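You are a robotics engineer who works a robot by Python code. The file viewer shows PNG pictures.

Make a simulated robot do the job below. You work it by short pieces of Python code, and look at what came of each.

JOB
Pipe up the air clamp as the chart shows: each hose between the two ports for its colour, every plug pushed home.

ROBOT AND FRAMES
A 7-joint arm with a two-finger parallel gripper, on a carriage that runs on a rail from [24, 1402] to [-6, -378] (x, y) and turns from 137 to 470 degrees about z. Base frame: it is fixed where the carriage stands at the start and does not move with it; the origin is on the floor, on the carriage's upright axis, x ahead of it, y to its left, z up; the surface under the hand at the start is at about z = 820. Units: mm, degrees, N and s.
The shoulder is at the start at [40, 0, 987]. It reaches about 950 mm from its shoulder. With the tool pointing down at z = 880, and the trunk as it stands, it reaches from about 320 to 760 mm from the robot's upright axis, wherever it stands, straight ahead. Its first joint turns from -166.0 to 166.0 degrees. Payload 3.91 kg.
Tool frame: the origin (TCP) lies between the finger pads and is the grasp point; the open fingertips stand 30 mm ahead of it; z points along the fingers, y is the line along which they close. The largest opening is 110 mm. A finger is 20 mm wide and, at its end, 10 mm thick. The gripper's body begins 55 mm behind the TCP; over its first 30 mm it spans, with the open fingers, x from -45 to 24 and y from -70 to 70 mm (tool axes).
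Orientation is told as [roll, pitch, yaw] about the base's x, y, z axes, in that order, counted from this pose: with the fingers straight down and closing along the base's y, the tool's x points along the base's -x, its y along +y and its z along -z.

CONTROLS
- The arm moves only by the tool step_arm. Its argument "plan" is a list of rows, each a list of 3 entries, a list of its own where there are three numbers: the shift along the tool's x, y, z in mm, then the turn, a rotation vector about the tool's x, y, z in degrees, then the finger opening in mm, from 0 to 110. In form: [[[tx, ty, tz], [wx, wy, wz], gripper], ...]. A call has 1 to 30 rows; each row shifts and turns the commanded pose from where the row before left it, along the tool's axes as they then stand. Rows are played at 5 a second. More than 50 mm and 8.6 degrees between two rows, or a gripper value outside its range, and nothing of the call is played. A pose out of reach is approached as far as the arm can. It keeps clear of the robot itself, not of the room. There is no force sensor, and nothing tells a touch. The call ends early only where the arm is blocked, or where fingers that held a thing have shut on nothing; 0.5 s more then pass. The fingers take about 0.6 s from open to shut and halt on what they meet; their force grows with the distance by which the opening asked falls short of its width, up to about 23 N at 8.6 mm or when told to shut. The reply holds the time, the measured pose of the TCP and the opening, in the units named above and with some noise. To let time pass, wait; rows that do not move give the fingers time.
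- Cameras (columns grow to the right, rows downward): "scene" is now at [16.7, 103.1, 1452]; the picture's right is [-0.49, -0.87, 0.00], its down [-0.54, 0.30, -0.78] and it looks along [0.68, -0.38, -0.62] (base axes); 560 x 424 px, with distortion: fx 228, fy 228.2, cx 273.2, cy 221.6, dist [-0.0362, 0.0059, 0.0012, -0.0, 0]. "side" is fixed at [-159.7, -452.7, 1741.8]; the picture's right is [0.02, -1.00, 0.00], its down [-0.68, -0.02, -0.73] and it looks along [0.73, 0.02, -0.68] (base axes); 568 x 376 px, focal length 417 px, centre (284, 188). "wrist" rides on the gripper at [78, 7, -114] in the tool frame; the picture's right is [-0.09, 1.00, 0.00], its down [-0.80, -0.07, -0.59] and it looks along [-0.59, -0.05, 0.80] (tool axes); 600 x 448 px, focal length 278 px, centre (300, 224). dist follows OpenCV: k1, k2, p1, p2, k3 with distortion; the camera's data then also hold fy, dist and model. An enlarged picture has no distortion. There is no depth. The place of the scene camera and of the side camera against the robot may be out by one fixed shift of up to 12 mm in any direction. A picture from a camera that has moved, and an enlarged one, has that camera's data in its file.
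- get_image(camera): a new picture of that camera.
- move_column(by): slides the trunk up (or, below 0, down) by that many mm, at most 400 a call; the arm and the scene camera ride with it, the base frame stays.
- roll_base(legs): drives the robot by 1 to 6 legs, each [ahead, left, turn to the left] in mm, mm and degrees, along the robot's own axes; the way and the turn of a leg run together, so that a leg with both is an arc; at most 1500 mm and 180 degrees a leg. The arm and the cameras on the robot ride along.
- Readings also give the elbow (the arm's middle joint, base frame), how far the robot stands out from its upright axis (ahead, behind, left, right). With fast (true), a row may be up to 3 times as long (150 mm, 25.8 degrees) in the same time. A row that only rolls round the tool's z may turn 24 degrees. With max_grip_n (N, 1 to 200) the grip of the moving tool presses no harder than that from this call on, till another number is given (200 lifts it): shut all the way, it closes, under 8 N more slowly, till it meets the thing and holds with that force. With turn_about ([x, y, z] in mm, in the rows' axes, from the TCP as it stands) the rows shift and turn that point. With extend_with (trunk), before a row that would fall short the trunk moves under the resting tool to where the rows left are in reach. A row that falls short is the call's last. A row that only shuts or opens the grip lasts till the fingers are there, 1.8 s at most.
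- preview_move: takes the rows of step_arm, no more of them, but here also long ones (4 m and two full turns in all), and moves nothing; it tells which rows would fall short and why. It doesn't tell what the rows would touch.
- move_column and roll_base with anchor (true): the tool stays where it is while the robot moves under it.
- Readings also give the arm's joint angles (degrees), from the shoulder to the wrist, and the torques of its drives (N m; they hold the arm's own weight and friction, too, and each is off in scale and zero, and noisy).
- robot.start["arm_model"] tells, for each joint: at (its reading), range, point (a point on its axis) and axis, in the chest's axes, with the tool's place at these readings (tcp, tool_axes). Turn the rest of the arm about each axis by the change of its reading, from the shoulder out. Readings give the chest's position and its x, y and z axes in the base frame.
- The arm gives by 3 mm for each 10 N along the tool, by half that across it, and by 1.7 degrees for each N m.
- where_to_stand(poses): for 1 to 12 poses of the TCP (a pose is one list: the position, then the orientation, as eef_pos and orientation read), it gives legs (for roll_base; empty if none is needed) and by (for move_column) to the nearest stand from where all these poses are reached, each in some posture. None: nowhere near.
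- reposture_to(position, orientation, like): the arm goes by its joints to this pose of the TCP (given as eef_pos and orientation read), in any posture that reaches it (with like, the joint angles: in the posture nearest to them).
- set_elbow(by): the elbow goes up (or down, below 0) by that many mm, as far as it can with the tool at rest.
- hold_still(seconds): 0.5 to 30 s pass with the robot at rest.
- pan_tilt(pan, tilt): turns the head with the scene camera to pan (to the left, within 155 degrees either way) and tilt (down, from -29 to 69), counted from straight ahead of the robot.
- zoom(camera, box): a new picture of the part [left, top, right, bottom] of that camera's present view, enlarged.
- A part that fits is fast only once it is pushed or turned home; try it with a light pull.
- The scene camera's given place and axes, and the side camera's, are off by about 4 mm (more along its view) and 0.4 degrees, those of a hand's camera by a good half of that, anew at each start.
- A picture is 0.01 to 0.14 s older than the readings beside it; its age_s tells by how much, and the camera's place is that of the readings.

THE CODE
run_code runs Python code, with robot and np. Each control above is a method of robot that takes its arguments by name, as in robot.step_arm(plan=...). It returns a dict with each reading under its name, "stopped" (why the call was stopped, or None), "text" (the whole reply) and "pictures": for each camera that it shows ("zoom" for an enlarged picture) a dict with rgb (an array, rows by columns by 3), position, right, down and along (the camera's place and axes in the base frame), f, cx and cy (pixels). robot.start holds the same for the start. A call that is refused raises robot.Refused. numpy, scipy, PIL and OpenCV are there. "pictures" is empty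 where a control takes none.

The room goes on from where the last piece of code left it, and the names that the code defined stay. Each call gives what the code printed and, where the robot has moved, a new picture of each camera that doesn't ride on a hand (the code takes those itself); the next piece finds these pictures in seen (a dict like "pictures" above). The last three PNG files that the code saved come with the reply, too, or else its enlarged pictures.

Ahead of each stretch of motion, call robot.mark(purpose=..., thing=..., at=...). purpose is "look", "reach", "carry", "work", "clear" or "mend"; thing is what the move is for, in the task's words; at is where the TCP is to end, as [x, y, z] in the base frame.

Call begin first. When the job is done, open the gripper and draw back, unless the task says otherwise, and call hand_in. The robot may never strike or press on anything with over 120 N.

Request:
begin()

```text
The code runs in /workdir/runs/start0.
time_s: 0.0
eef_pos: [490.9, 9.5, 1230.9]
orientation: [0.1, 0.0, -0.1]
gripper_width: 110.3
joint angles: [1.3, 9.3, 3.1, 73.9, -0.5, 96.8, 1.7]
joint torques: [0.24, -13.82, -0.05, -7.9, -0.01, 0.04, 0.0]
elbow: [142.2, -0.7, 1355.3]
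trunk travel left (down, up): [-432.0, 158.0]
robot x, y, heading: [0.6, -2.6, -0.1]
stands out: [537.0, 209.0, 1614.0, 590.0]
chest position: [-0.8, -0.2, 986.1]
chest axes: [[1.0, 0.0, 0.0], [0.0, 1.0, 0.0], [0.0, 0.0, 1.0]]
head pan, tilt: [-29.1, 38.5]
at 0 s; pictures: scene, side
```

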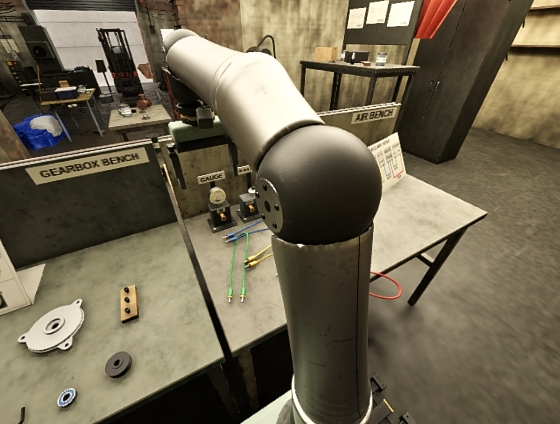

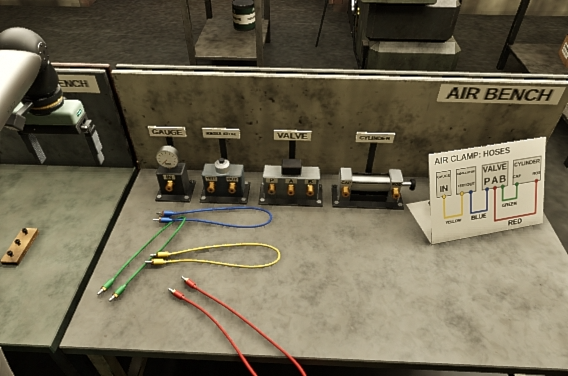

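```python
from PIL import Image
import json
print({k:(v if k not in('pictures','text') else None) for k,v in robot.start.items()})
def save(p,name,scale=1):
    im=Image.fromarray(p['rgb'])
    if scale!=1: im=im.resize((int(im.width*scale),int(im.height*scale)),Image.LANCZOS)
    im.save(name)
z1=robot.zoom(camera='side',box=[420,130,560,250])['pictures']['zoom']; save(z1,'chart.png')
z2=robot.zoom(camera='side',box=[140,115,280,215])['pictures']['zoom']; save(z2,'p1.png')
z3=robot.zoom(camera='side',box=[260,115,420,220])['pictures']['zoom']; save(z3,'p2.png')
print({k:v for k,v in z1.items() if k!='rgb'}, z1['rgb'].shape)
```

```text
{'stopped': None, 'text': None, 'time_s': 0.0, 'eef_pos': [490.9, 9.5, 1230.9], 'orientation': [0.1, 0.0, -0.1], 'gripper_width': 110.3, 'joint angles': [1.3, 9.3, 3.1, 73.9, -0.5, 96.8, 1.7], 'joint torques': [0.24, -13.82, -0.05, -7.9, -0.01, 0.04, 0.0], 'elbow': [142.2, -0.7, 1355.3], 'trunk travel left (down, up)': [-432.0, 158.0], 'robot x, y, heading': [0.6, -2.6, -0.1], 'stands out': [537.0, 209.0, 1614.0, 590.0], 'chest position': [-0.8, -0.2, 986.1], 'chest axes': [[1.0, 0.0, 0.0], [0.0, 1.0, 0.0], [0.0, 0.0, 1.0]], 'head pan, tilt': [-29.1, 38.5], 'pictures': None, 'arm_model': {'at': [1.32, 9.31, 3.13, 73.9, -0.51, 96.79, 1.7], 'range': [[-164.0, 164.0], [-84.0, 118.0], [-147.0, 147.0], [2.0, 147.0], [-164.0, 164.0], [-115.0, 115.0], [-172.0, 172.0]], 'point': [[40.0, 0.0, -160.0], [40.0, 0.0, 0.0], [58.4, -0.4, 112.5], [138.8, -0.2, 368.9], [248.7, 2.7, 420.0], [491.6, 9.9, 449.0], [491.6, 9.9, 379.0]], 'axis': [[0.0, 0.0, -1.0], [0.0231, 0.9997, 0.0], [0.1618, -0.0037, 0.9868], [-0.0307, 0.9995, 0.0088], [0.9925, 0.0295, 0.1183], [-0.0297, 0.9996, 0.0], [0.0001, 0.0, -1.0]], 'slides': [False, False, False, False, False, False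, False], 'tcp': [491.6, 9.9, 244.0], 'tool_axes': [[-1.0, 0.0, -0.0001], [0.0, 1.0, 0.0], [0.0001, 0.0, -1.0]]}}
{'position': array([-159.7, -452.7, 1741.8]), 'right': array([ 0.0247, -0.9997,  0.    ]), 'down': array([-0.6818, -0.0169, -0.7313]), 'along': array([ 0.7311,  0.0181, -0.682 ]), 'f': 1306.9, 'cx': -321.9, 'cy': 181.7, 'age_s': 0.044} (376, 568, 3)
at 0 s; pictures: chart.png, p1.png, p2.png
```

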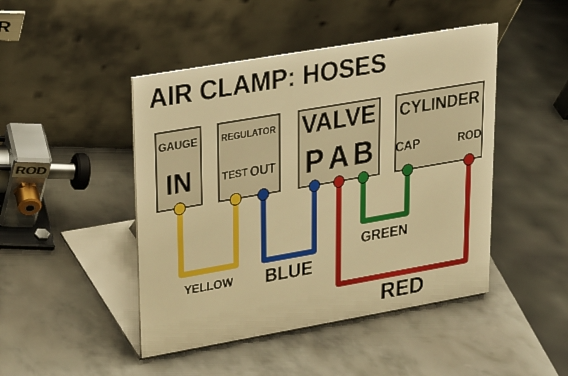

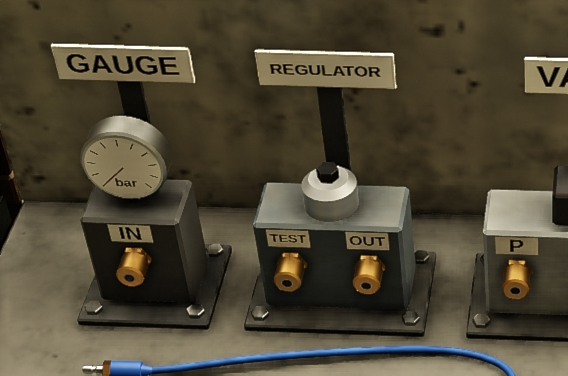

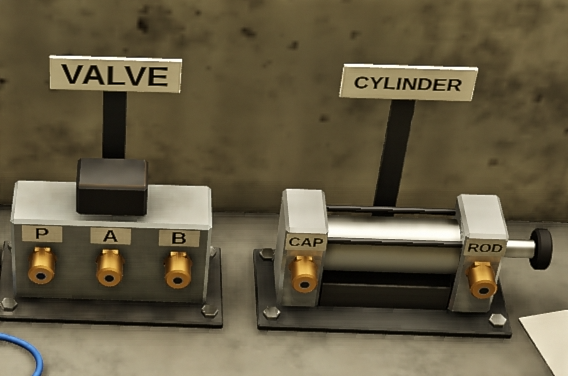

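```python
z4=robot.zoom(camera='side',box=[90,195,290,325])['pictures']['zoom']; save(z4,'h1.png',2)
z5=robot.zoom(camera='side',box=[135,200,215,275])['pictures']['zoom']; save(z5,'h2.png',2)
z6=robot.zoom(camera='side',box=[90,260,210,320])['pictures']['zoom']; save(z6,'h3.png',2)
```

```text
at 0 s; pictures: h1.png, h2.png, h3.png
```

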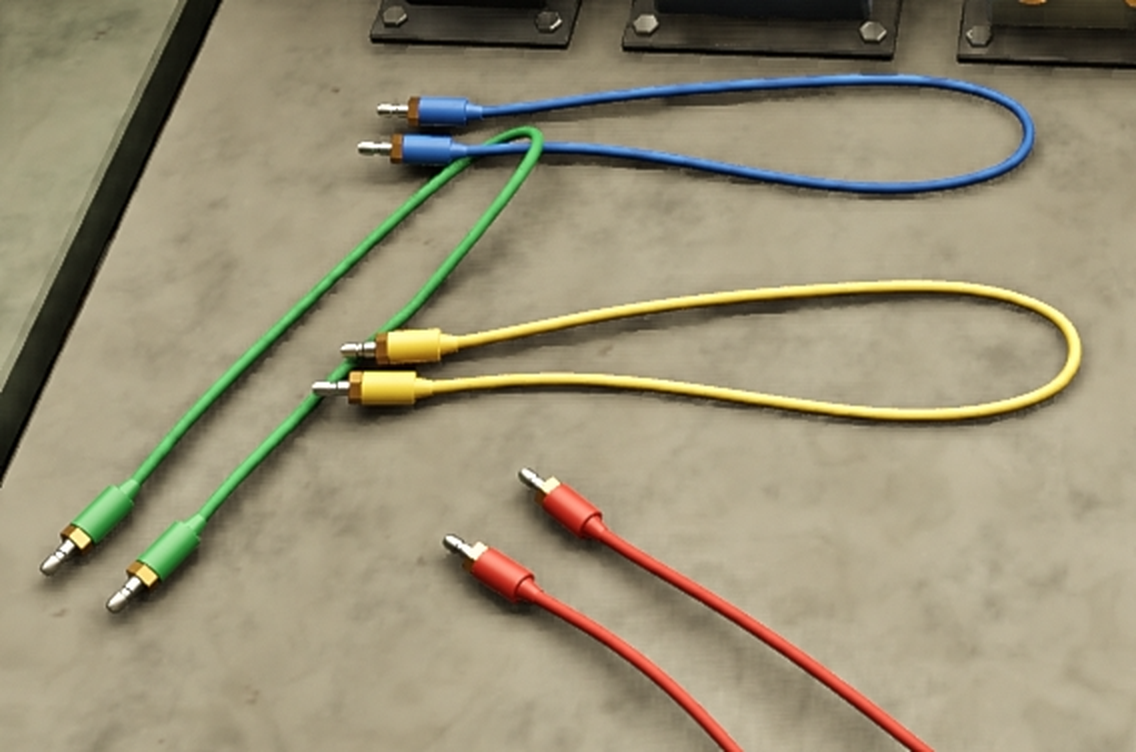

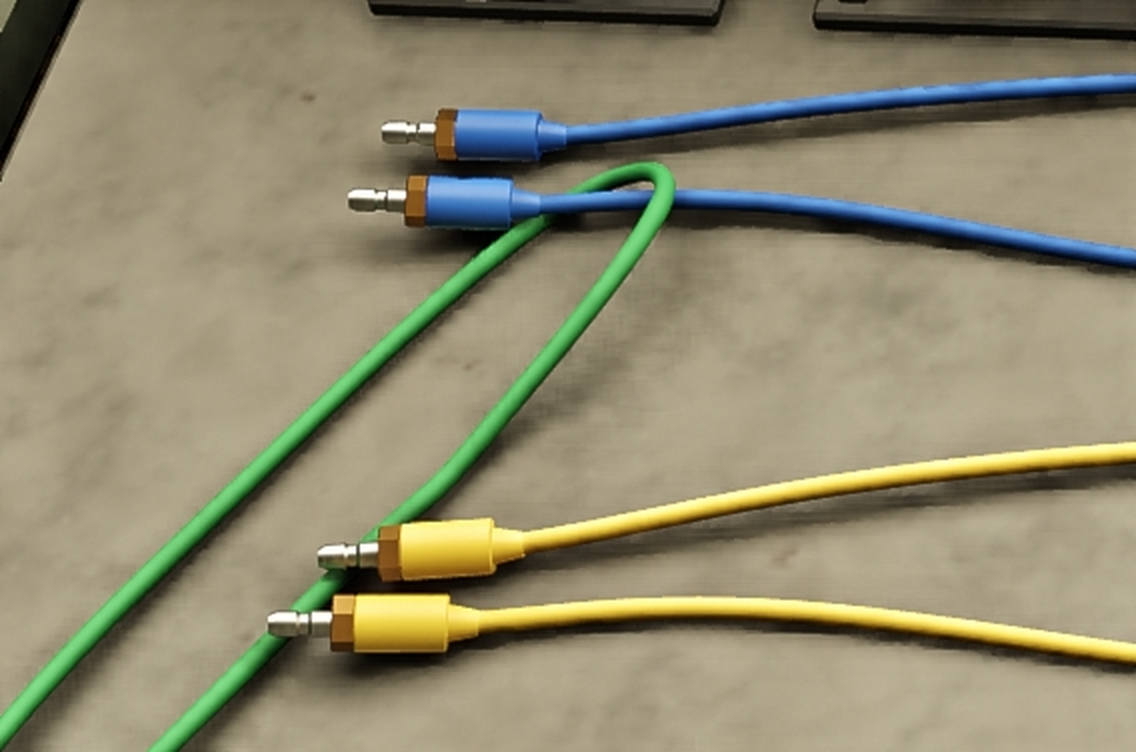

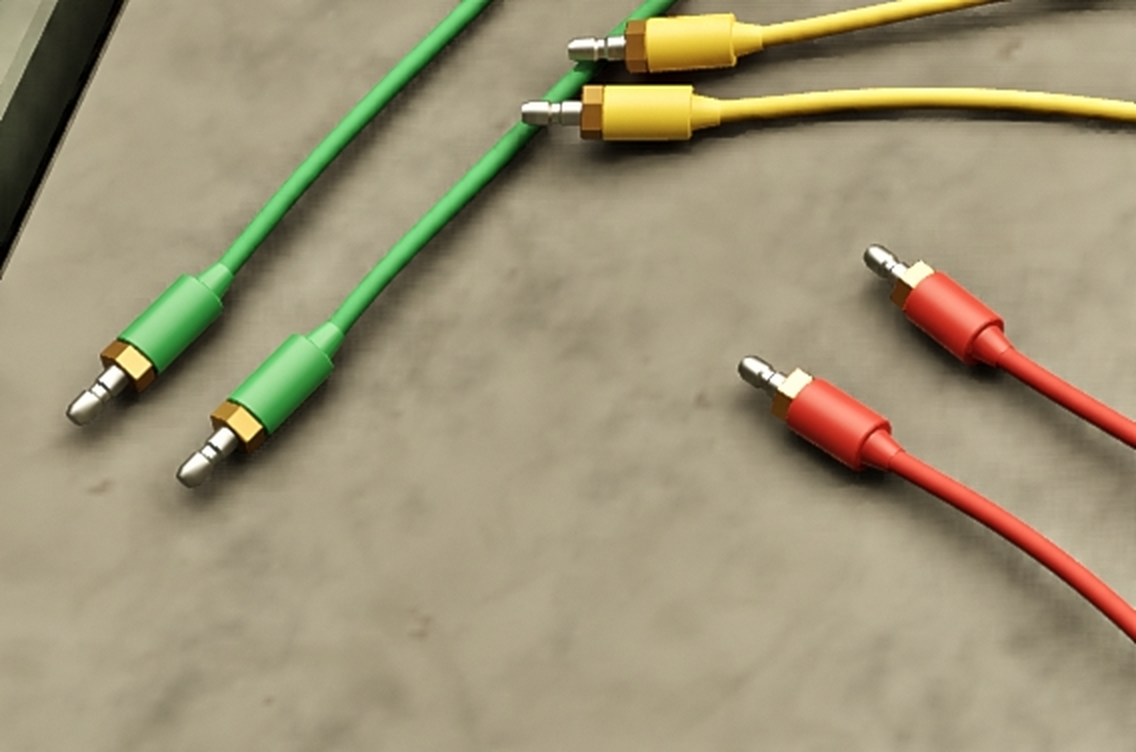

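```python
s1=robot.zoom(camera='scene',box=[195,175,295,250])['pictures']['zoom']; save(s1,'s1.png',2)
s2=robot.zoom(camera='scene',box=[200,235,300,310])['pictures']['zoom']; save(s2,'s2.png',2)
w0=robot.get_image(camera='wrist')['pictures']['wrist']; save(w0,'w0.png',2)
for p in (s1,s2,w0): print({k:v for k,v in p.items() if k!='rgb'}, p['rgb'].shape)
```

```text
{'position': array([  16.7,  103.1, 1452. ]), 'right': array([-0.4864, -0.8738,  0.    ]), 'down': array([-0.5441,  0.3029, -0.7825]), 'along': array([ 0.6837, -0.3806, -0.6227]), 'f': 1270.0, 'cx': 438.4, 'cy': 261.1, 'age_s': 0.029} (420, 560, 3)
{'position': array([  16.7,  103.1, 1452. ]), 'right': array([-0.4864, -0.8738,  0.    ]), 'down': array([-0.5441,  0.3029, -0.7825]), 'along': array([ 0.6837, -0.3806, -0.6227]), 'f': 1267.0, 'cx': 410.1, 'cy': -74.4, 'age_s': 0.029} (420, 560, 3)
{'position': array([ 413.3,   16.8, 1345.2]), 'right': array([0.0865, 0.9962, 0.0012]), 'down': array([ 0.8016, -0.0704,  0.5936]), 'along': array([ 0.5915, -0.0504, -0.8047]), 'f': 277.5, 'cx': 300.0, 'cy': 224.0, 'age_s': 0.031} (448, 600, 3)
at 0 s; pictures: s1.png, s2.png, w0.png
```

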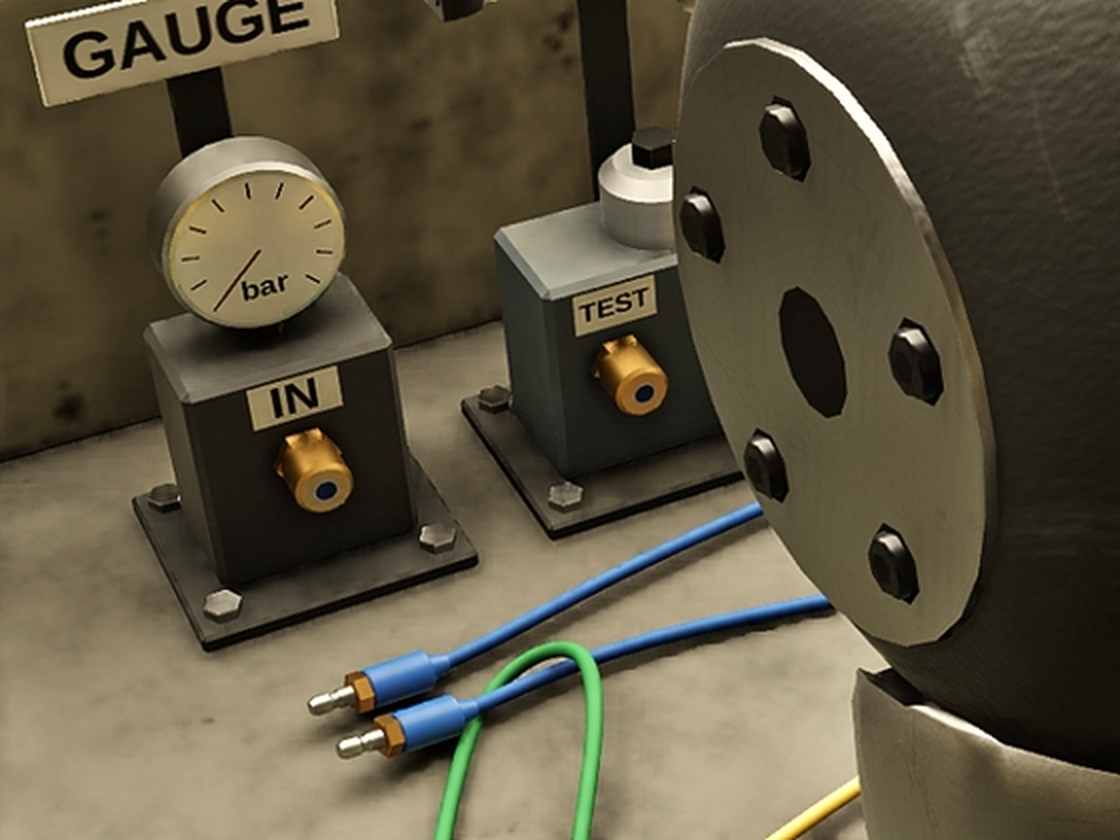

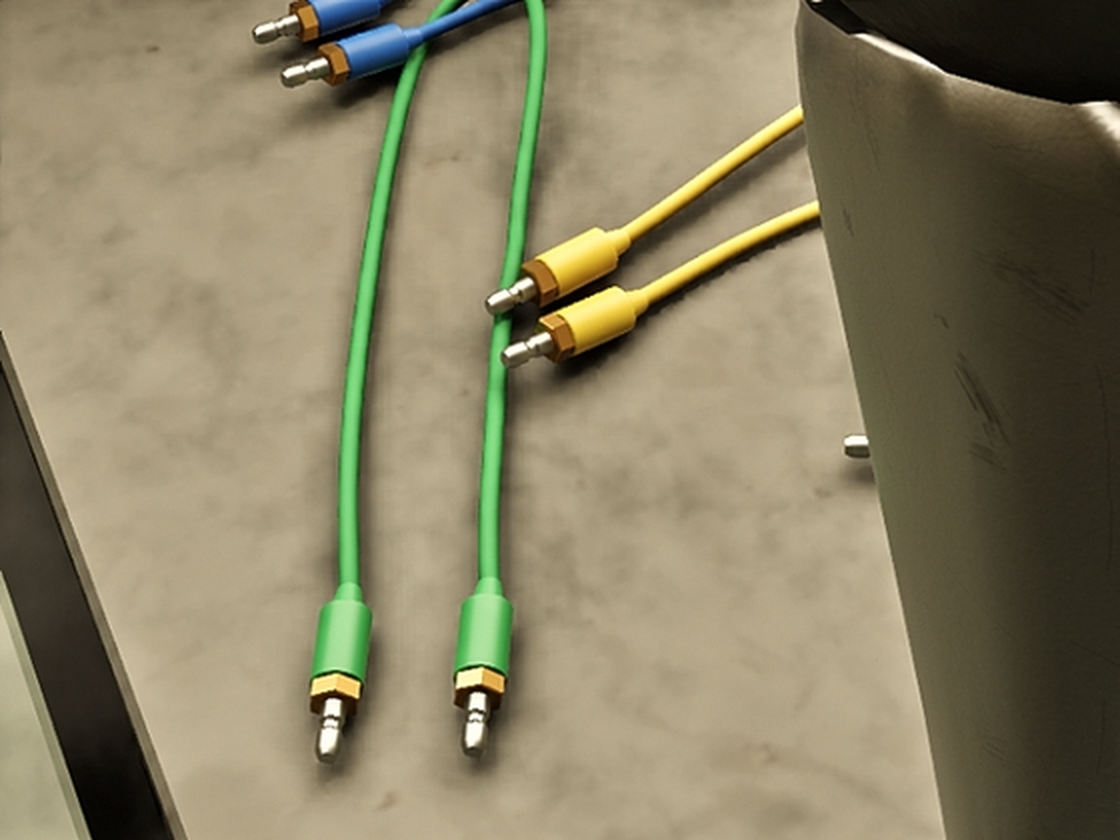

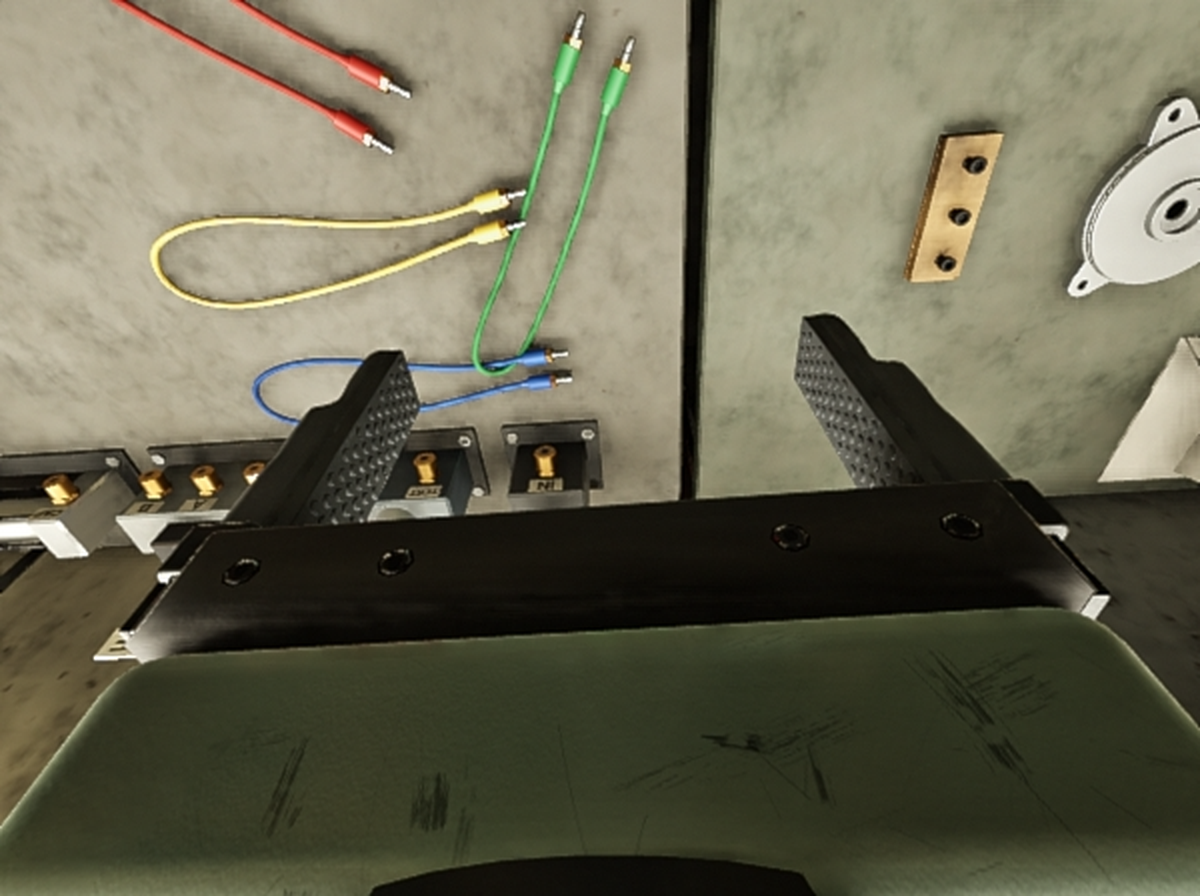

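```python
from scipy.spatial.transform import Rotation as Rot
np.set_printoptions(precision=2,suppress=True)
def ray(p,u,v,s=1):
    u=(u+0.5)/s-0.5; v=(v+0.5)/s-0.5
    d=np.array(p['along'])+np.array(p['right'])*(u-p['cx'])/p['f']+np.array(p['down'])*(v-p['cy'])/p.get('fy',p['f'])
    return np.array(p['position'],float),d/np.linalg.norm(d)
def tri(*rays):
    A=np.zeros((3,3));b=np.zeros(3)
    for o,d in rays:
        M=np.eye(3)-np.outer(d,d);A+=M;b+=M@o
    x=np.linalg.solve(A,b)
    return x,[round(float(np.linalg.norm(np.cross(x-o,d))),1) for o,d in rays]
def onz(r,z):
    o,d=r; return o+d*(z-o[2])/d[2]
def proj(p,X,s=1):
    d=np.array(X)-np.array(p['position'])
    z=d@p['along']
    return np.array([(p['cx']+p['f']*(d@p['right'])/z+.5)*s-.5,(p['cy']+p['f']*(d@p['down'])/z+.5)*s-.5])
print('IN',tri(ray(z2,129,277),ray(s1,325,490,2)))
print('TEST',tri(ray(z2,287,283),ray(s1,645,393,2)))
print('blue far tip',tri(ray(z5,381,132,2),ray(s1,308,708,2),ray(w0,572,378,2)),tri(ray(z5,381,132,2),ray(s1,308,708,2)))
print('blue near tip',tri(ray(z5,348,200,2),ray(s1,337,750,2),ray(w0,568,354,2)))
print('yel far tip',tri(ray(z5,317,557,2),ray(s2,487,305,2),ray(w0,526,223,2)))
print('yel near tip',tri(ray(z5,267,624,2),ray(s2,502,358,2),ray(w0,526,193,2)))
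print('gr L tip',tri(ray(z6,72,419,2),ray(s2,326,760,2),ray(w0,632,37,2)),tri(ray(z6,72,419,2),ray(s2,326,760,2)))
print('gr R tip',tri(ray(z6,183,482,2),ray(s2,474,753,2),ray(w0,583,12,2)))
print('red far tip',tri(ray(z6,867,249,2),ray(w0,393,152,2)))
print('red near tip',tri(ray(z6,741,361,2),ray(w0,410,96,2)))
print('bolt',tri(ray(z2,93,307),ray(s1,222,603,2),ray(w0,589,435,2)))
```

```text
IN (array([758.92, -79.13, 877.72]), [2.7, 2.7])
TEST (array([ 755.98, -207.68,  877.82]), [3.5, 3.5])
blue far tip (array([700.79, -42.81, 828.79]), [3.3, 4.8, 5.7]) (array([700.94, -45.62, 830.42]), [2.9, 2.9])
blue near tip (array([668.69, -42.8 , 834.67]), [3.4, 5.0, 5.2])
yel far tip (array([540.69, -65.5 , 830.54]), [3.7, 5.3, 6.1])
yel near tip (array([515.  , -60.13, 834.94]), [3.6, 5.0, 5.4])
gr L tip (array([415.91,  35.59, 828.87]), [3.7, 3.7, 5.7]) (array([417.79,  33.01, 827.19]), [2.2, 2.2])
gr R tip (array([398.23,   0.08, 828.25]), [3.8, 4.3, 6.3])
red far tip (array([ 476.41, -165.13,  820.68]), [2.6, 2.6])
red near tip (array([ 438.4 , -138.8 ,  822.47]), [2.5, 2.5])
bolt (array([776.2 , -33.18, 825.99]), [3.5, 5.5, 6.1])
at 0 s; pictures: none, as the robot has not moved
```

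```python
a1=robot.zoom(camera='side',box=[150,160,244,222])['pictures']['zoom']; save(a1,'a1.png',2)
a2=robot.zoom(camera='scene',box=[205,195,260,236])['pictures']['zoom']; save(a2,'a2.png',2)
a3=robot.zoom(camera='wrist',box=[0,200,140,290])['pictures']['zoom']; save(a3,'a3.png',2)
```

```text
at 0 s; pictures: a1.png, a2.png, a3.png
```

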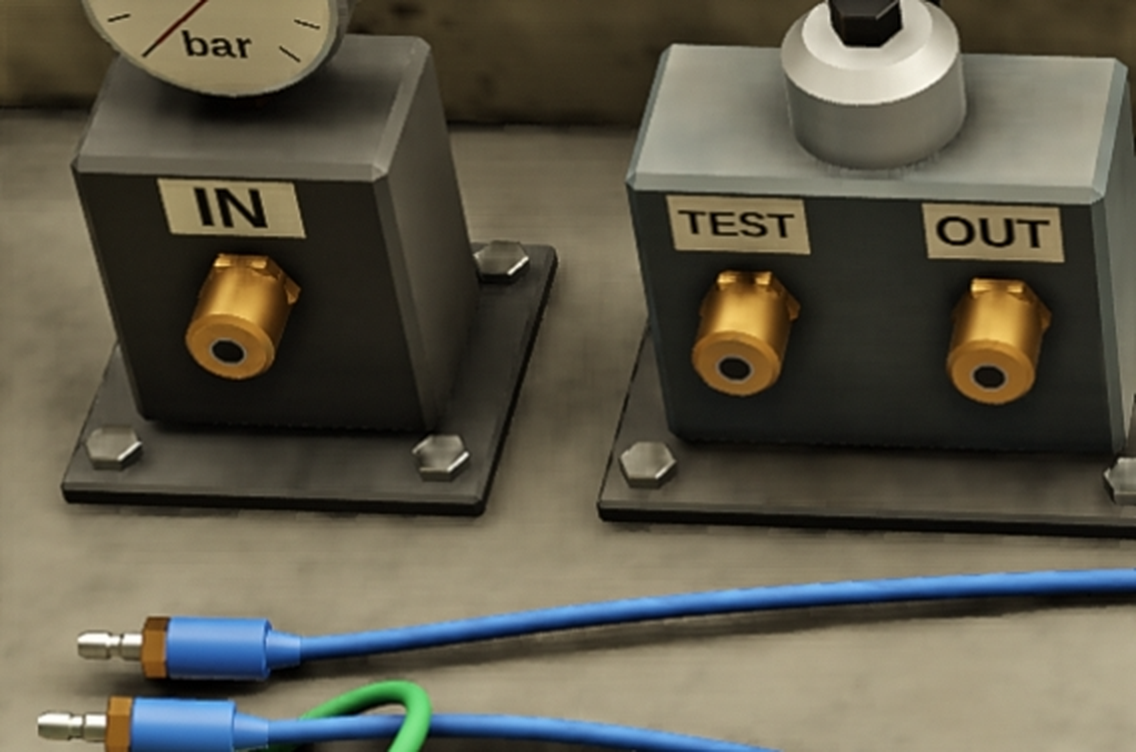

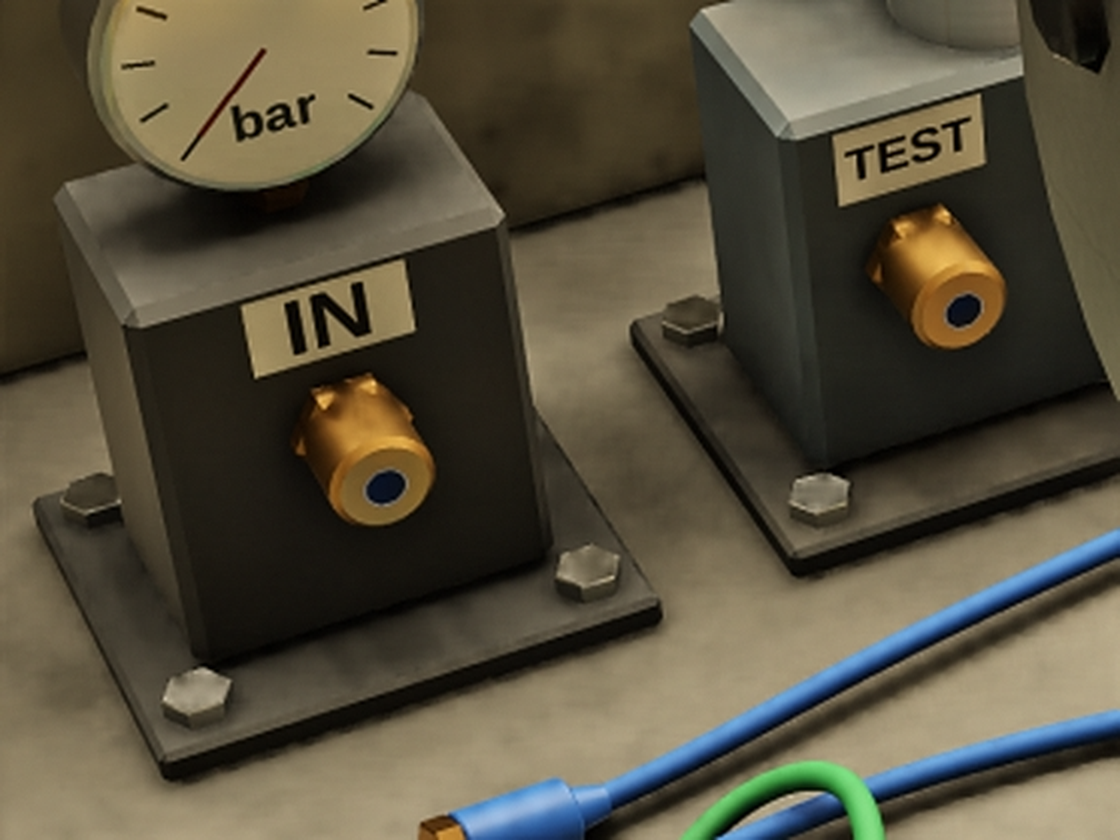

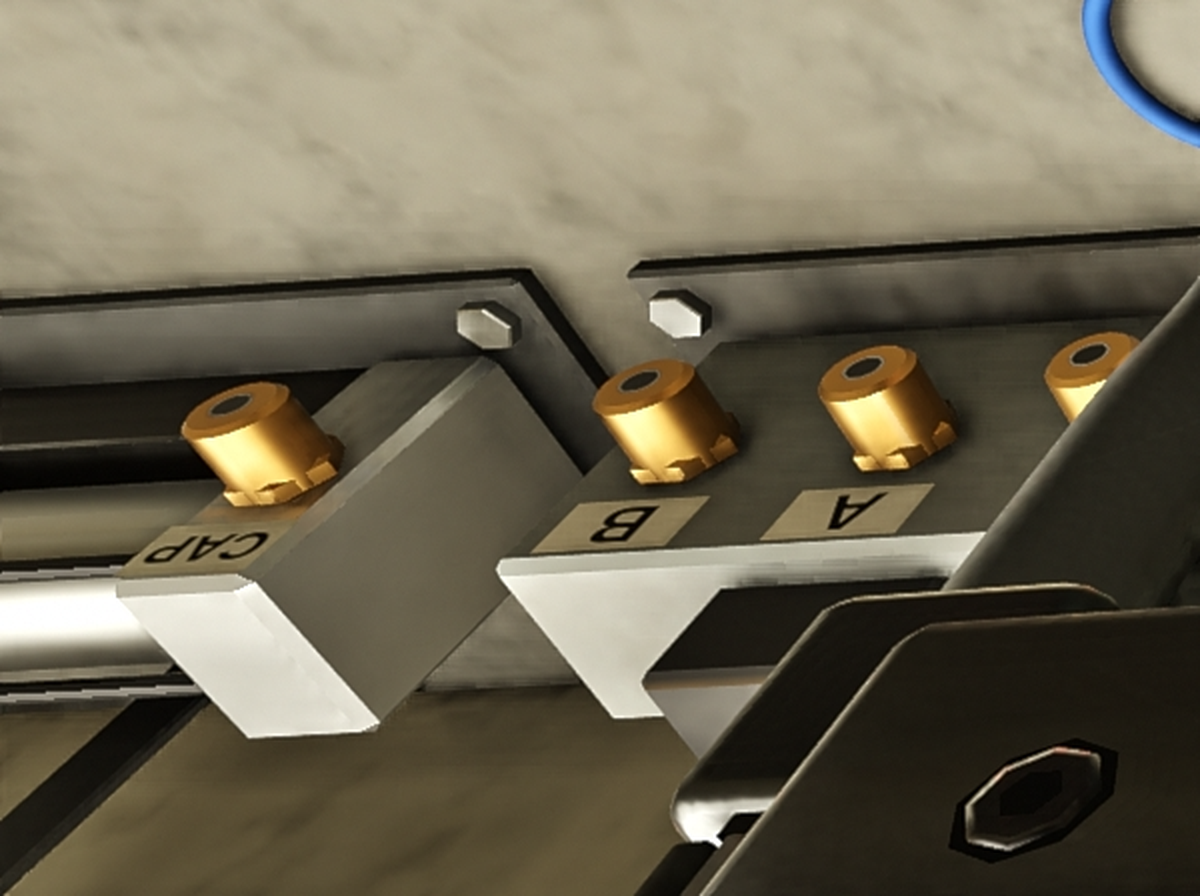

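```python
import cv2
from PIL import ImageDraw
SZ={'side':(568,376),'scene':(560,424),'wrist':(600,448)}
def zoomat(cam,u,v,k=6):
    W,H=SZ[cam]; w=W/k; h=H/k
    l=min(max(u-w/2,0),W-w); t=min(max(v-h/2,0),H-h)
    return robot.zoom(camera=cam,box=[float(l),float(t),float(l+w),float(t+h)])['pictures']['zoom']
def mosaic(ims,name,cols=2,scale=1):
    ims=[Image.fromarray(i['rgb']) if isinstance(i,dict) else i for i in ims]
    w=max(i.width for i in ims);h=max(i.height for i in ims)
    rows=(len(ims)+cols-1)//cols
    M=Image.new('RGB',(w*cols,h*rows))
    for k,i in enumerate(ims): M.paste(i,((k%cols)*w,(k//cols)*h))
    if scale!=1: M=M.resize((int(M.width*scale),int(M.height*scale)),Image.LANCZOS)
    M.save(name)
sideim=robot.get_image(camera='side')['pictures']['side']
print({k:v for k,v in sideim.items() if k!='rgb'})
b1=zoomat('side',290,185); b2=zoomat('side',372,188)
b3=zoomat('wrist',250,220); b4=zoomat('wrist',260,170);b5=zoomat('wrist',255,110); b6=zoomat('wrist',295,35); b7=zoomat('wrist',180,50)
mosaic([b1,b2],'m1.png',1,2)
save(b3,'m2.png',2)
mosaic([b4,b5,b6,b7],'m3.png',2,1)
```

```text
{'position': array([-159.7, -452.7, 1741.8]), 'right': array([ 0.02, -1.  ,  0.  ]), 'down': array([-0.68, -0.02, -0.73]), 'along': array([ 0.73,  0.02, -0.68]), 'f': 417.1, 'cx': 284.0, 'cy': 188.0, 'age_s': 0.044}
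at 0 s; pictures: m1.png, m2.png, m3.png
```

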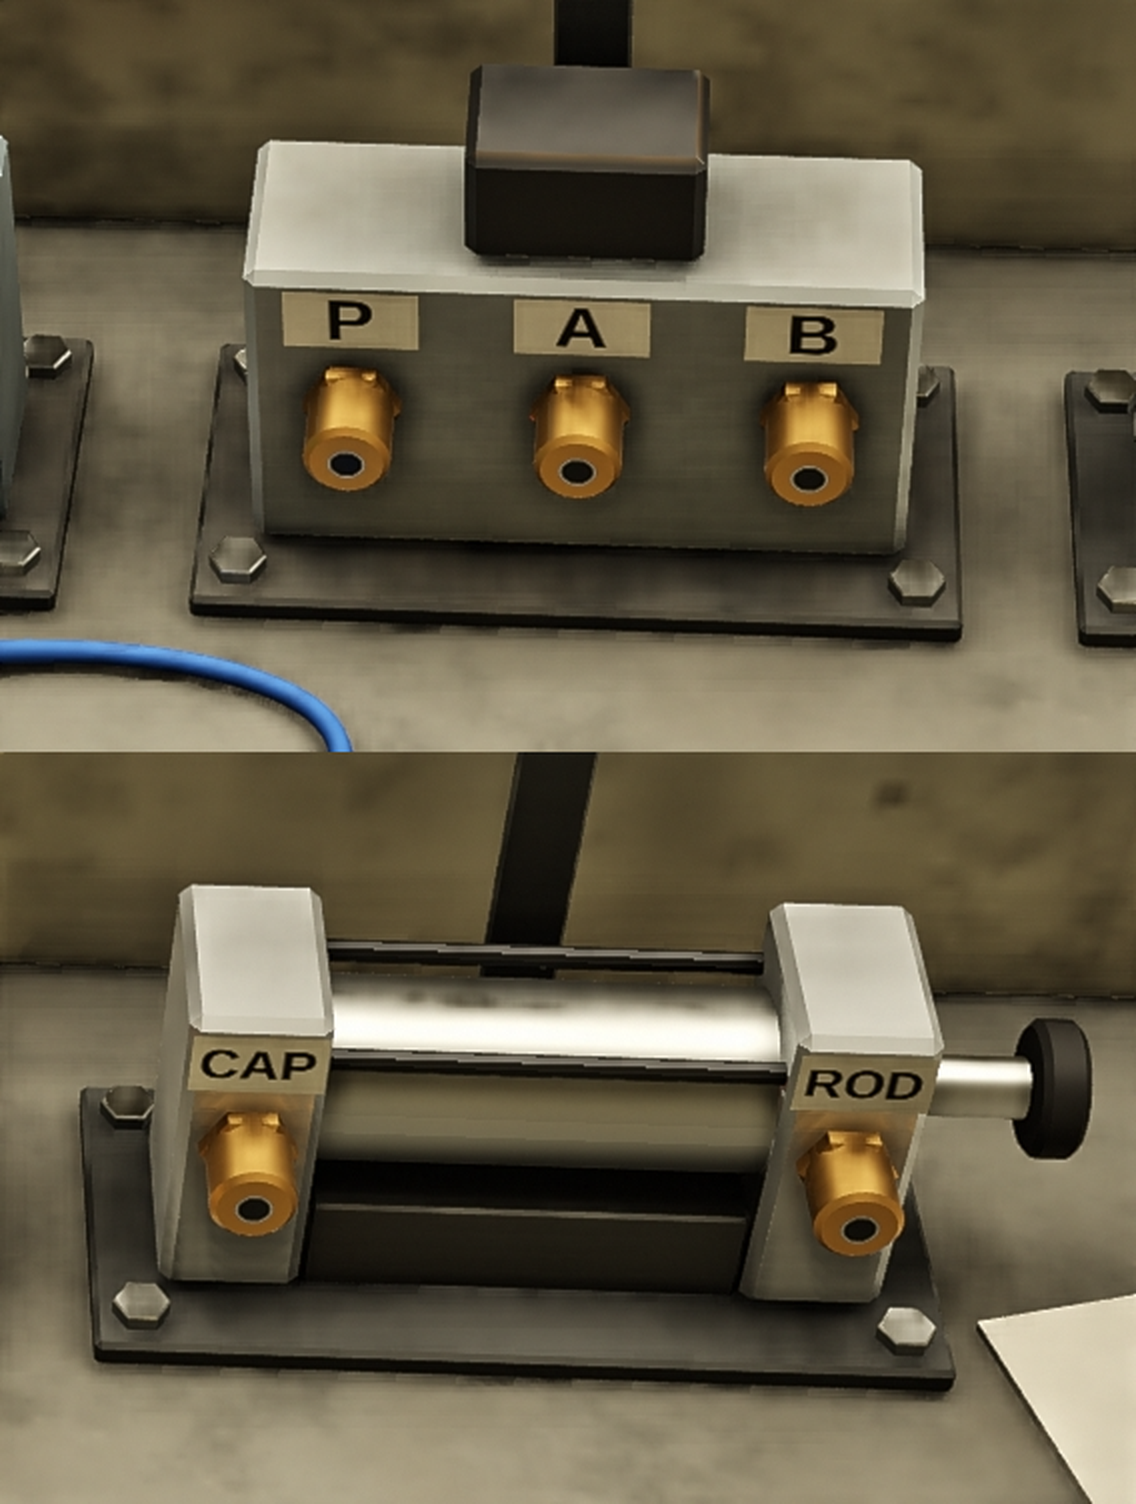

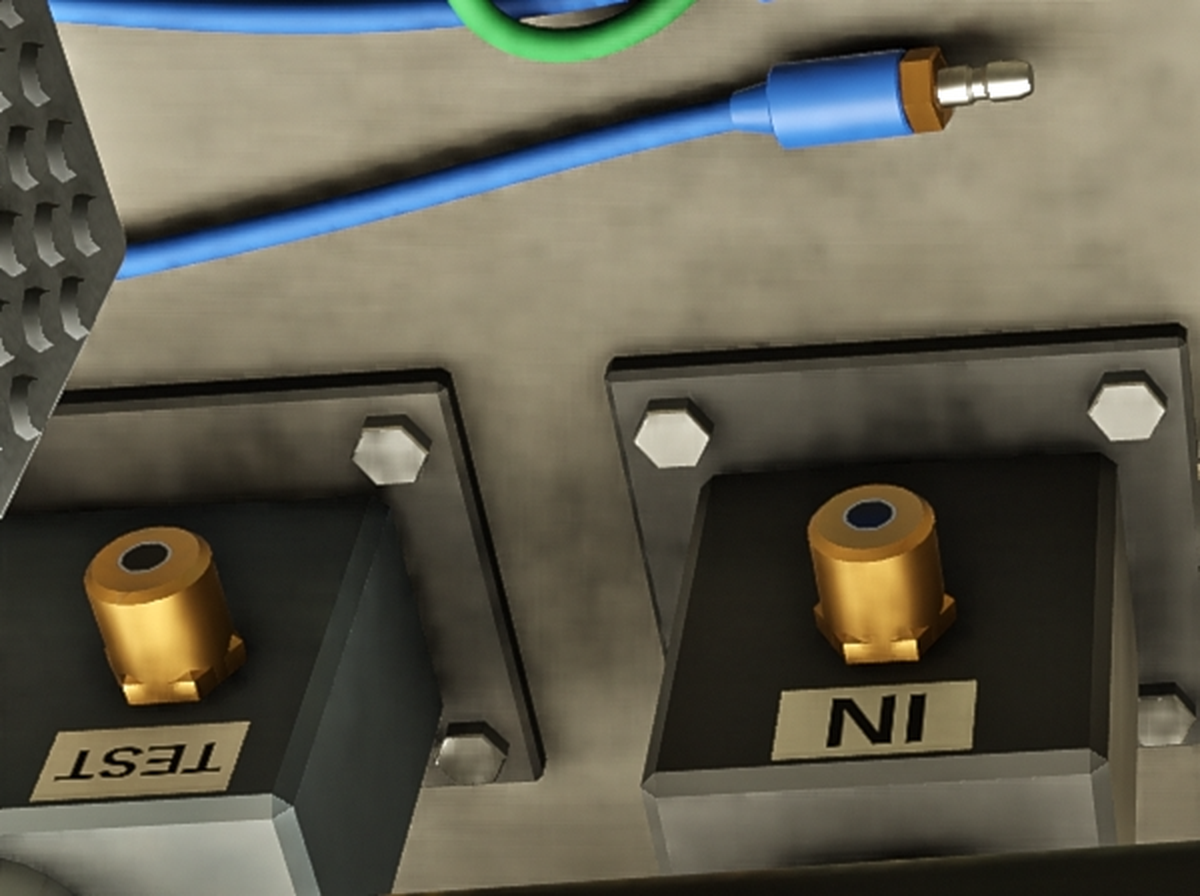

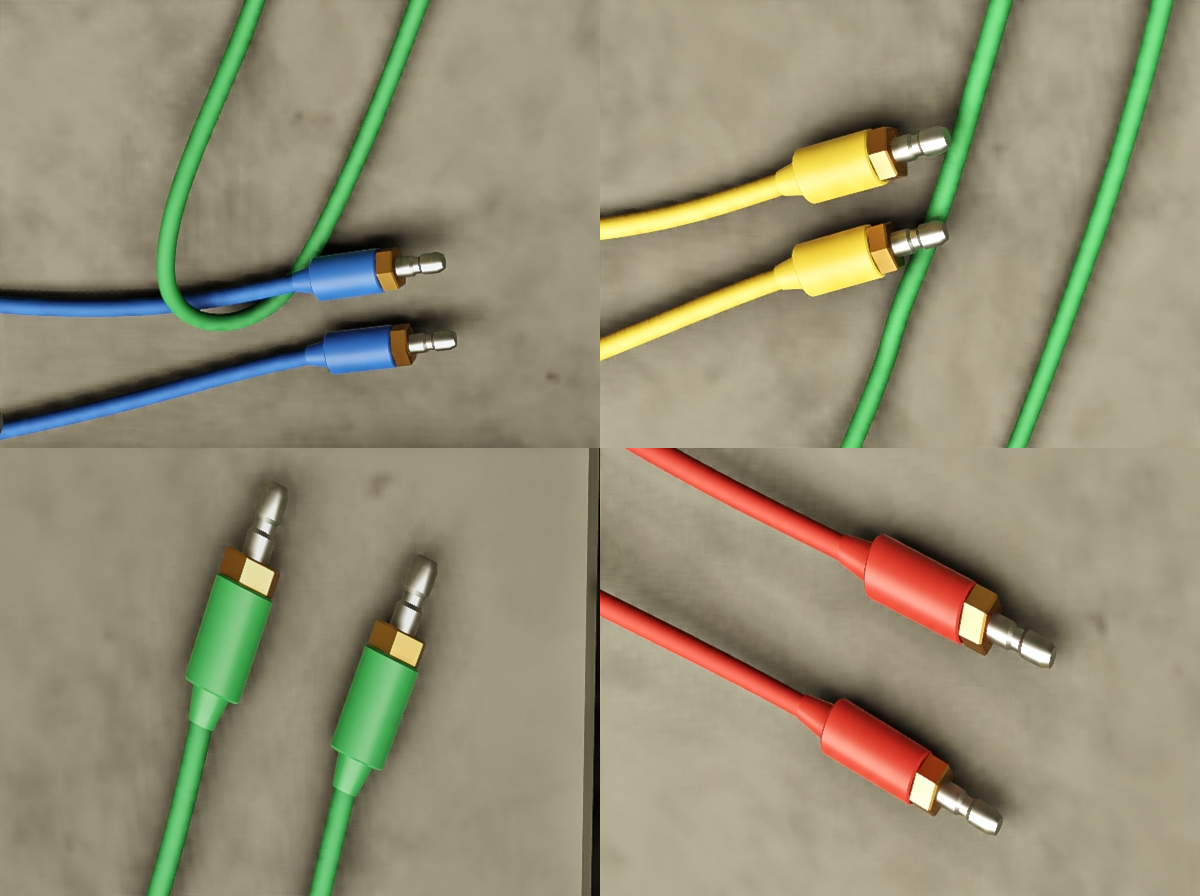

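```python
from scipy.optimize import least_squares
from scipy import ndimage as ndi
def disk(p,u,v,s=1,thr=None):
    u=int(round(u/s));v=int(round(v/s))
    R=p['rgb'][...,0].astype(float)
    if thr is None: thr=R[v-1:v+2,u-1:u+2].mean()+40
    lab,n=ndi.label(R<thr); m=lab==lab[v,u]
    ys,xs=np.nonzero(m)
    return xs.mean(),ys.mean(),m.sum()
obs={}
def add(name,cam,p,u,v,s=1):
    obs.setdefault(name,[]).append((cam,ray(p,u,v,s)))
def addd(name,cam,p,u,v,s=2):
    a,b,n=disk(p,u,v,s); print(name,cam,round(a*s,1),round(b*s,1),n); add(name,cam,p,a,b)
addd('IN','side',a1,228,351);addd('TEST','side',a1,733,369);addd('OUT','side',a1,989,376)
addd('P','side',b1,346,464);addd('A','side',b1,577,471);addd('B','side',b1,809,479)
addd('CAP','side',b2,254,1210-752);addd('ROD','side',b2,860,1229-752)
addd('IN','scene',a2,384,488);addd('TEST','scene',a2,963,310)
addd('IN','wrist',b3,869,514);addd('TEST','wrist',b3,145,557)
addd('P','wrist',a3,1088,355);addd('A','wrist',a3,864,368);addd('B','wrist',a3,639,382);addd('CAP','wrist',a3,230,405)
add('bolt1','side',a1,113,445,2);add('bolt1','scene',a2,197,692,2);add('bolt1','wrist',b3,1126,411,2)
add('bolt2','side',a1,440,454,2);add('bolt2','scene',a2,588,567,2);add('bolt2','wrist',b3,672,438,2)
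add('bolt3','side',a1,647,461,2);add('bolt3','scene',a2,820,494,2);add('bolt3','wrist',b3,390,456,2)
add('bF','side',z5,381,132,2);add('bF','scene',s1,308,708,2);add('bF','wrist',b4,456,339)
add('bN','side',z5,348,200,2);add('bN','scene',s1,337,750,2);add('bN','wrist',b4,445,262)
add('yF','side',z5,318,557,2);add('yF','scene',s2,487,305,2);add('yF','wrist',b5,347,231)
add('yN','side',z5,268,624,2);add('yN','scene',s2,502,358,2);add('yN','wrist',b5,347,138)
add('gL','side',z6,73,418,2);add('gL','scene',s2,326,757,2);add('gL','wrist',b6,426,559-448)
add('gR','side',z6,184,481,2);add('gR','scene',s2,474,750,2);add('gR','wrist',b6,277,485-448)
add('rF','side',z6,869,251,2);add('rF','wrist',b7,399,825-448)
add('rN','side',z6,743,363,2);add('rN','wrist',b7,453,657-448)
names=list(obs)
X0=np.array([tri(*[r for c,r in obs[n]])[0] if len(obs[n])>1 else onz(obs[n][0][1],878) for n in names])
cams=['side','scene','wrist']
prior={'side':(7,.4),'scene':(7,.4),'wrist':(2,.25)}
PORTS=['IN','TEST','OUT','P','A','B','CAP','ROD']
def res(x):
    C=x[:18].reshape(3,6);X=x[18:].reshape(-1,3);r=[]
    for i,c in enumerate(cams): r+=list(C[i,:3]/prior[c][0])+list(C[i,3:]/prior[c][1])
    for n,P in zip(names,X):
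        for c,(o,d) in obs[n]:
            k=C[cams.index(c)]; o2=o+k[:3]; d2=Rot.from_rotvec(k[3:],degrees=True).apply(d)
            r+=list(np.cross(P-o2,d2)/(0.2 if n in PORTS else 0.5))
    zs=np.array([X[names.index(n),2] for n in PORTS]); r+=list((zs-zs.mean())/0.2)
    zs=np.array([X[names.index(n),2] for n in ['gL','gR','rF','rN','bF']]); r+=list((zs-zs.mean())/1)
    return np.array(r)
sol=least_squares(res,np.r_[np.zeros(18),X0.ravel()])
print(sol.cost); print(sol.x[:18].reshape(3,6))
CC=dict(zip(cams,sol.x[:18].reshape(3,6)))
W=dict(zip(names,sol.x[18:].reshape(-1,3)))
for n in names: print(n,W[n])
```

```text
IN side 227.4 351.0 124
TEST side 733.8 367.7 130
OUT side 988.2 376.1 131
P side 345.2 463.3 122
A side 576.2 471.1 124
B side 808.1 478.6 128
CAP side 252.8 456.6 130
ROD side 859.2 477.0 130
IN scene 384.8 486.6 228
TEST scene 962.9 309.6 194
IN wrist 868.5 514.0 231
TEST wrist 143.8 556.3 225
P wrist 1087.6 353.8 102
A wrist 862.0 366.7 105
B wrist 638.7 380.1 104
CAP wrist 229.7 404.1 103
9.162997662271355
[[ 1.36  9.53  3.39 -0.14  0.08  0.24]
 [-6.24  5.45  1.59  0.27  0.13  0.02]
 [ 0.4  -1.22 -0.41  0.1   0.23  0.04]]
IN [751.44 -70.06 879.73]
TEST [ 749.46 -197.71  879.74]
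OUT [ 748.43 -261.56  879.75]
P [ 746.54 -381.38  879.81]
A [ 745.56 -439.15  879.79]
B [ 744.81 -496.98  879.72]
CAP [ 743.16 -603.73  879.71]
ROD [ 740.42 -753.44  879.75]
bolt1 [766.64 -27.56 831.43]
bolt2 [ 764.97 -113.23  832.11]
bolt3 [ 764.67 -167.04  831.58]
bF [695.23 -36.5  831.56]
bN [661.58 -36.44 838.87]
yF [535.88 -59.53 833.25]
yN [509.9  -54.2  837.87]
gL [412.6   41.19 829.83]
gR [394.91   5.45 829.7 ]
rF [ 471.49 -159.51  830.28]
rN [ 434.49 -133.32  830.59]
at 0 s; pictures: none, as the robot has not moved
```

```python
def cray(cam,p,u,v,s=1):
    o,d=ray(p,u,v,s);k=CC[cam]
    return o+k[:3],Rot.from_rotvec(k[3:],degrees=True).apply(d)
c1=robot.zoom(camera='scene',box=[330,220,450,310])['pictures']['zoom']
c2=robot.zoom(camera='side',box=[160,256,340,376])['pictures']['zoom']
c3=robot.zoom(camera='side',box=[0,60,150,170])['pictures']['zoom']
c4=robot.zoom(camera='scene',box=[200,290,440,424])['pictures']['zoom']
mosaic([c1,c2,c3,c4],'m1.png',2,1)
# plug dims from red near in the wrist zoom
pts={'tip':(454,657),'hexfront':(392,625),'bodyfront':(368,613),'bodyrear':(272,562),'relief':(239,545)}
Q={k:onz(cray('wrist',b7,u,v-448),830) for k,(u,v) in pts.items()}
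for k in Q: print(k,Q[k],np.linalg.norm(Q[k]-Q['tip']))
def Rof(yaw,tilt,roll=0):
    return (Rot.from_euler('z',yaw,degrees=True)*Rot.from_euler('x',roll,degrees=True)*Rot.from_euler('y',-tilt,degrees=True)).as_matrix()@np.diag([-1.,1,-1])
def rpy(R): return Rot.from_matrix(R@np.diag([-1.,1,-1])).as_euler('xyz',degrees=True)
def Rrpy(o): return Rot.from_euler('xyz',o,degrees=True).as_matrix()@np.diag([-1.,1,-1])
print(Rof(0,20),rpy(Rof(50,20)))
for t in (15,20,25,30):
    r=robot.where_to_stand(poses=[[712,-753,901,0,-t,-1],[440,-200,851,0,-t,50]]); print(t,r['text'])
```

```text
tip [ 434.44 -133.22  830.  ] 0.0
hexfront [ 426.21 -147.19  830.  ] 16.215535198899662
bodyfront [ 423.15 -152.55  830.  ] 22.390986973259665
bodyrear [ 410.5 -173.4  830. ] 46.777690878298145
relief [ 406.35 -180.47  830.  ] 54.97251759364083
[[-0.94  0.    0.34]
 [ 0.    1.    0.  ]
 [-0.34  0.   -0.94]] [  0. -20.  50.]
15 legs: None
by: None
20 legs: [[-6.4, -382.4, 0.0], [0.0, 0.0, -30.0]]
by: 100.0
25 legs: [[-6.4, -382.4, 0.0]]
by: 0.0
30 legs: [[-6.4, -382.4, 0.0]]
by: 0.0
at 0 s; pictures: scene, side, m1.png
```

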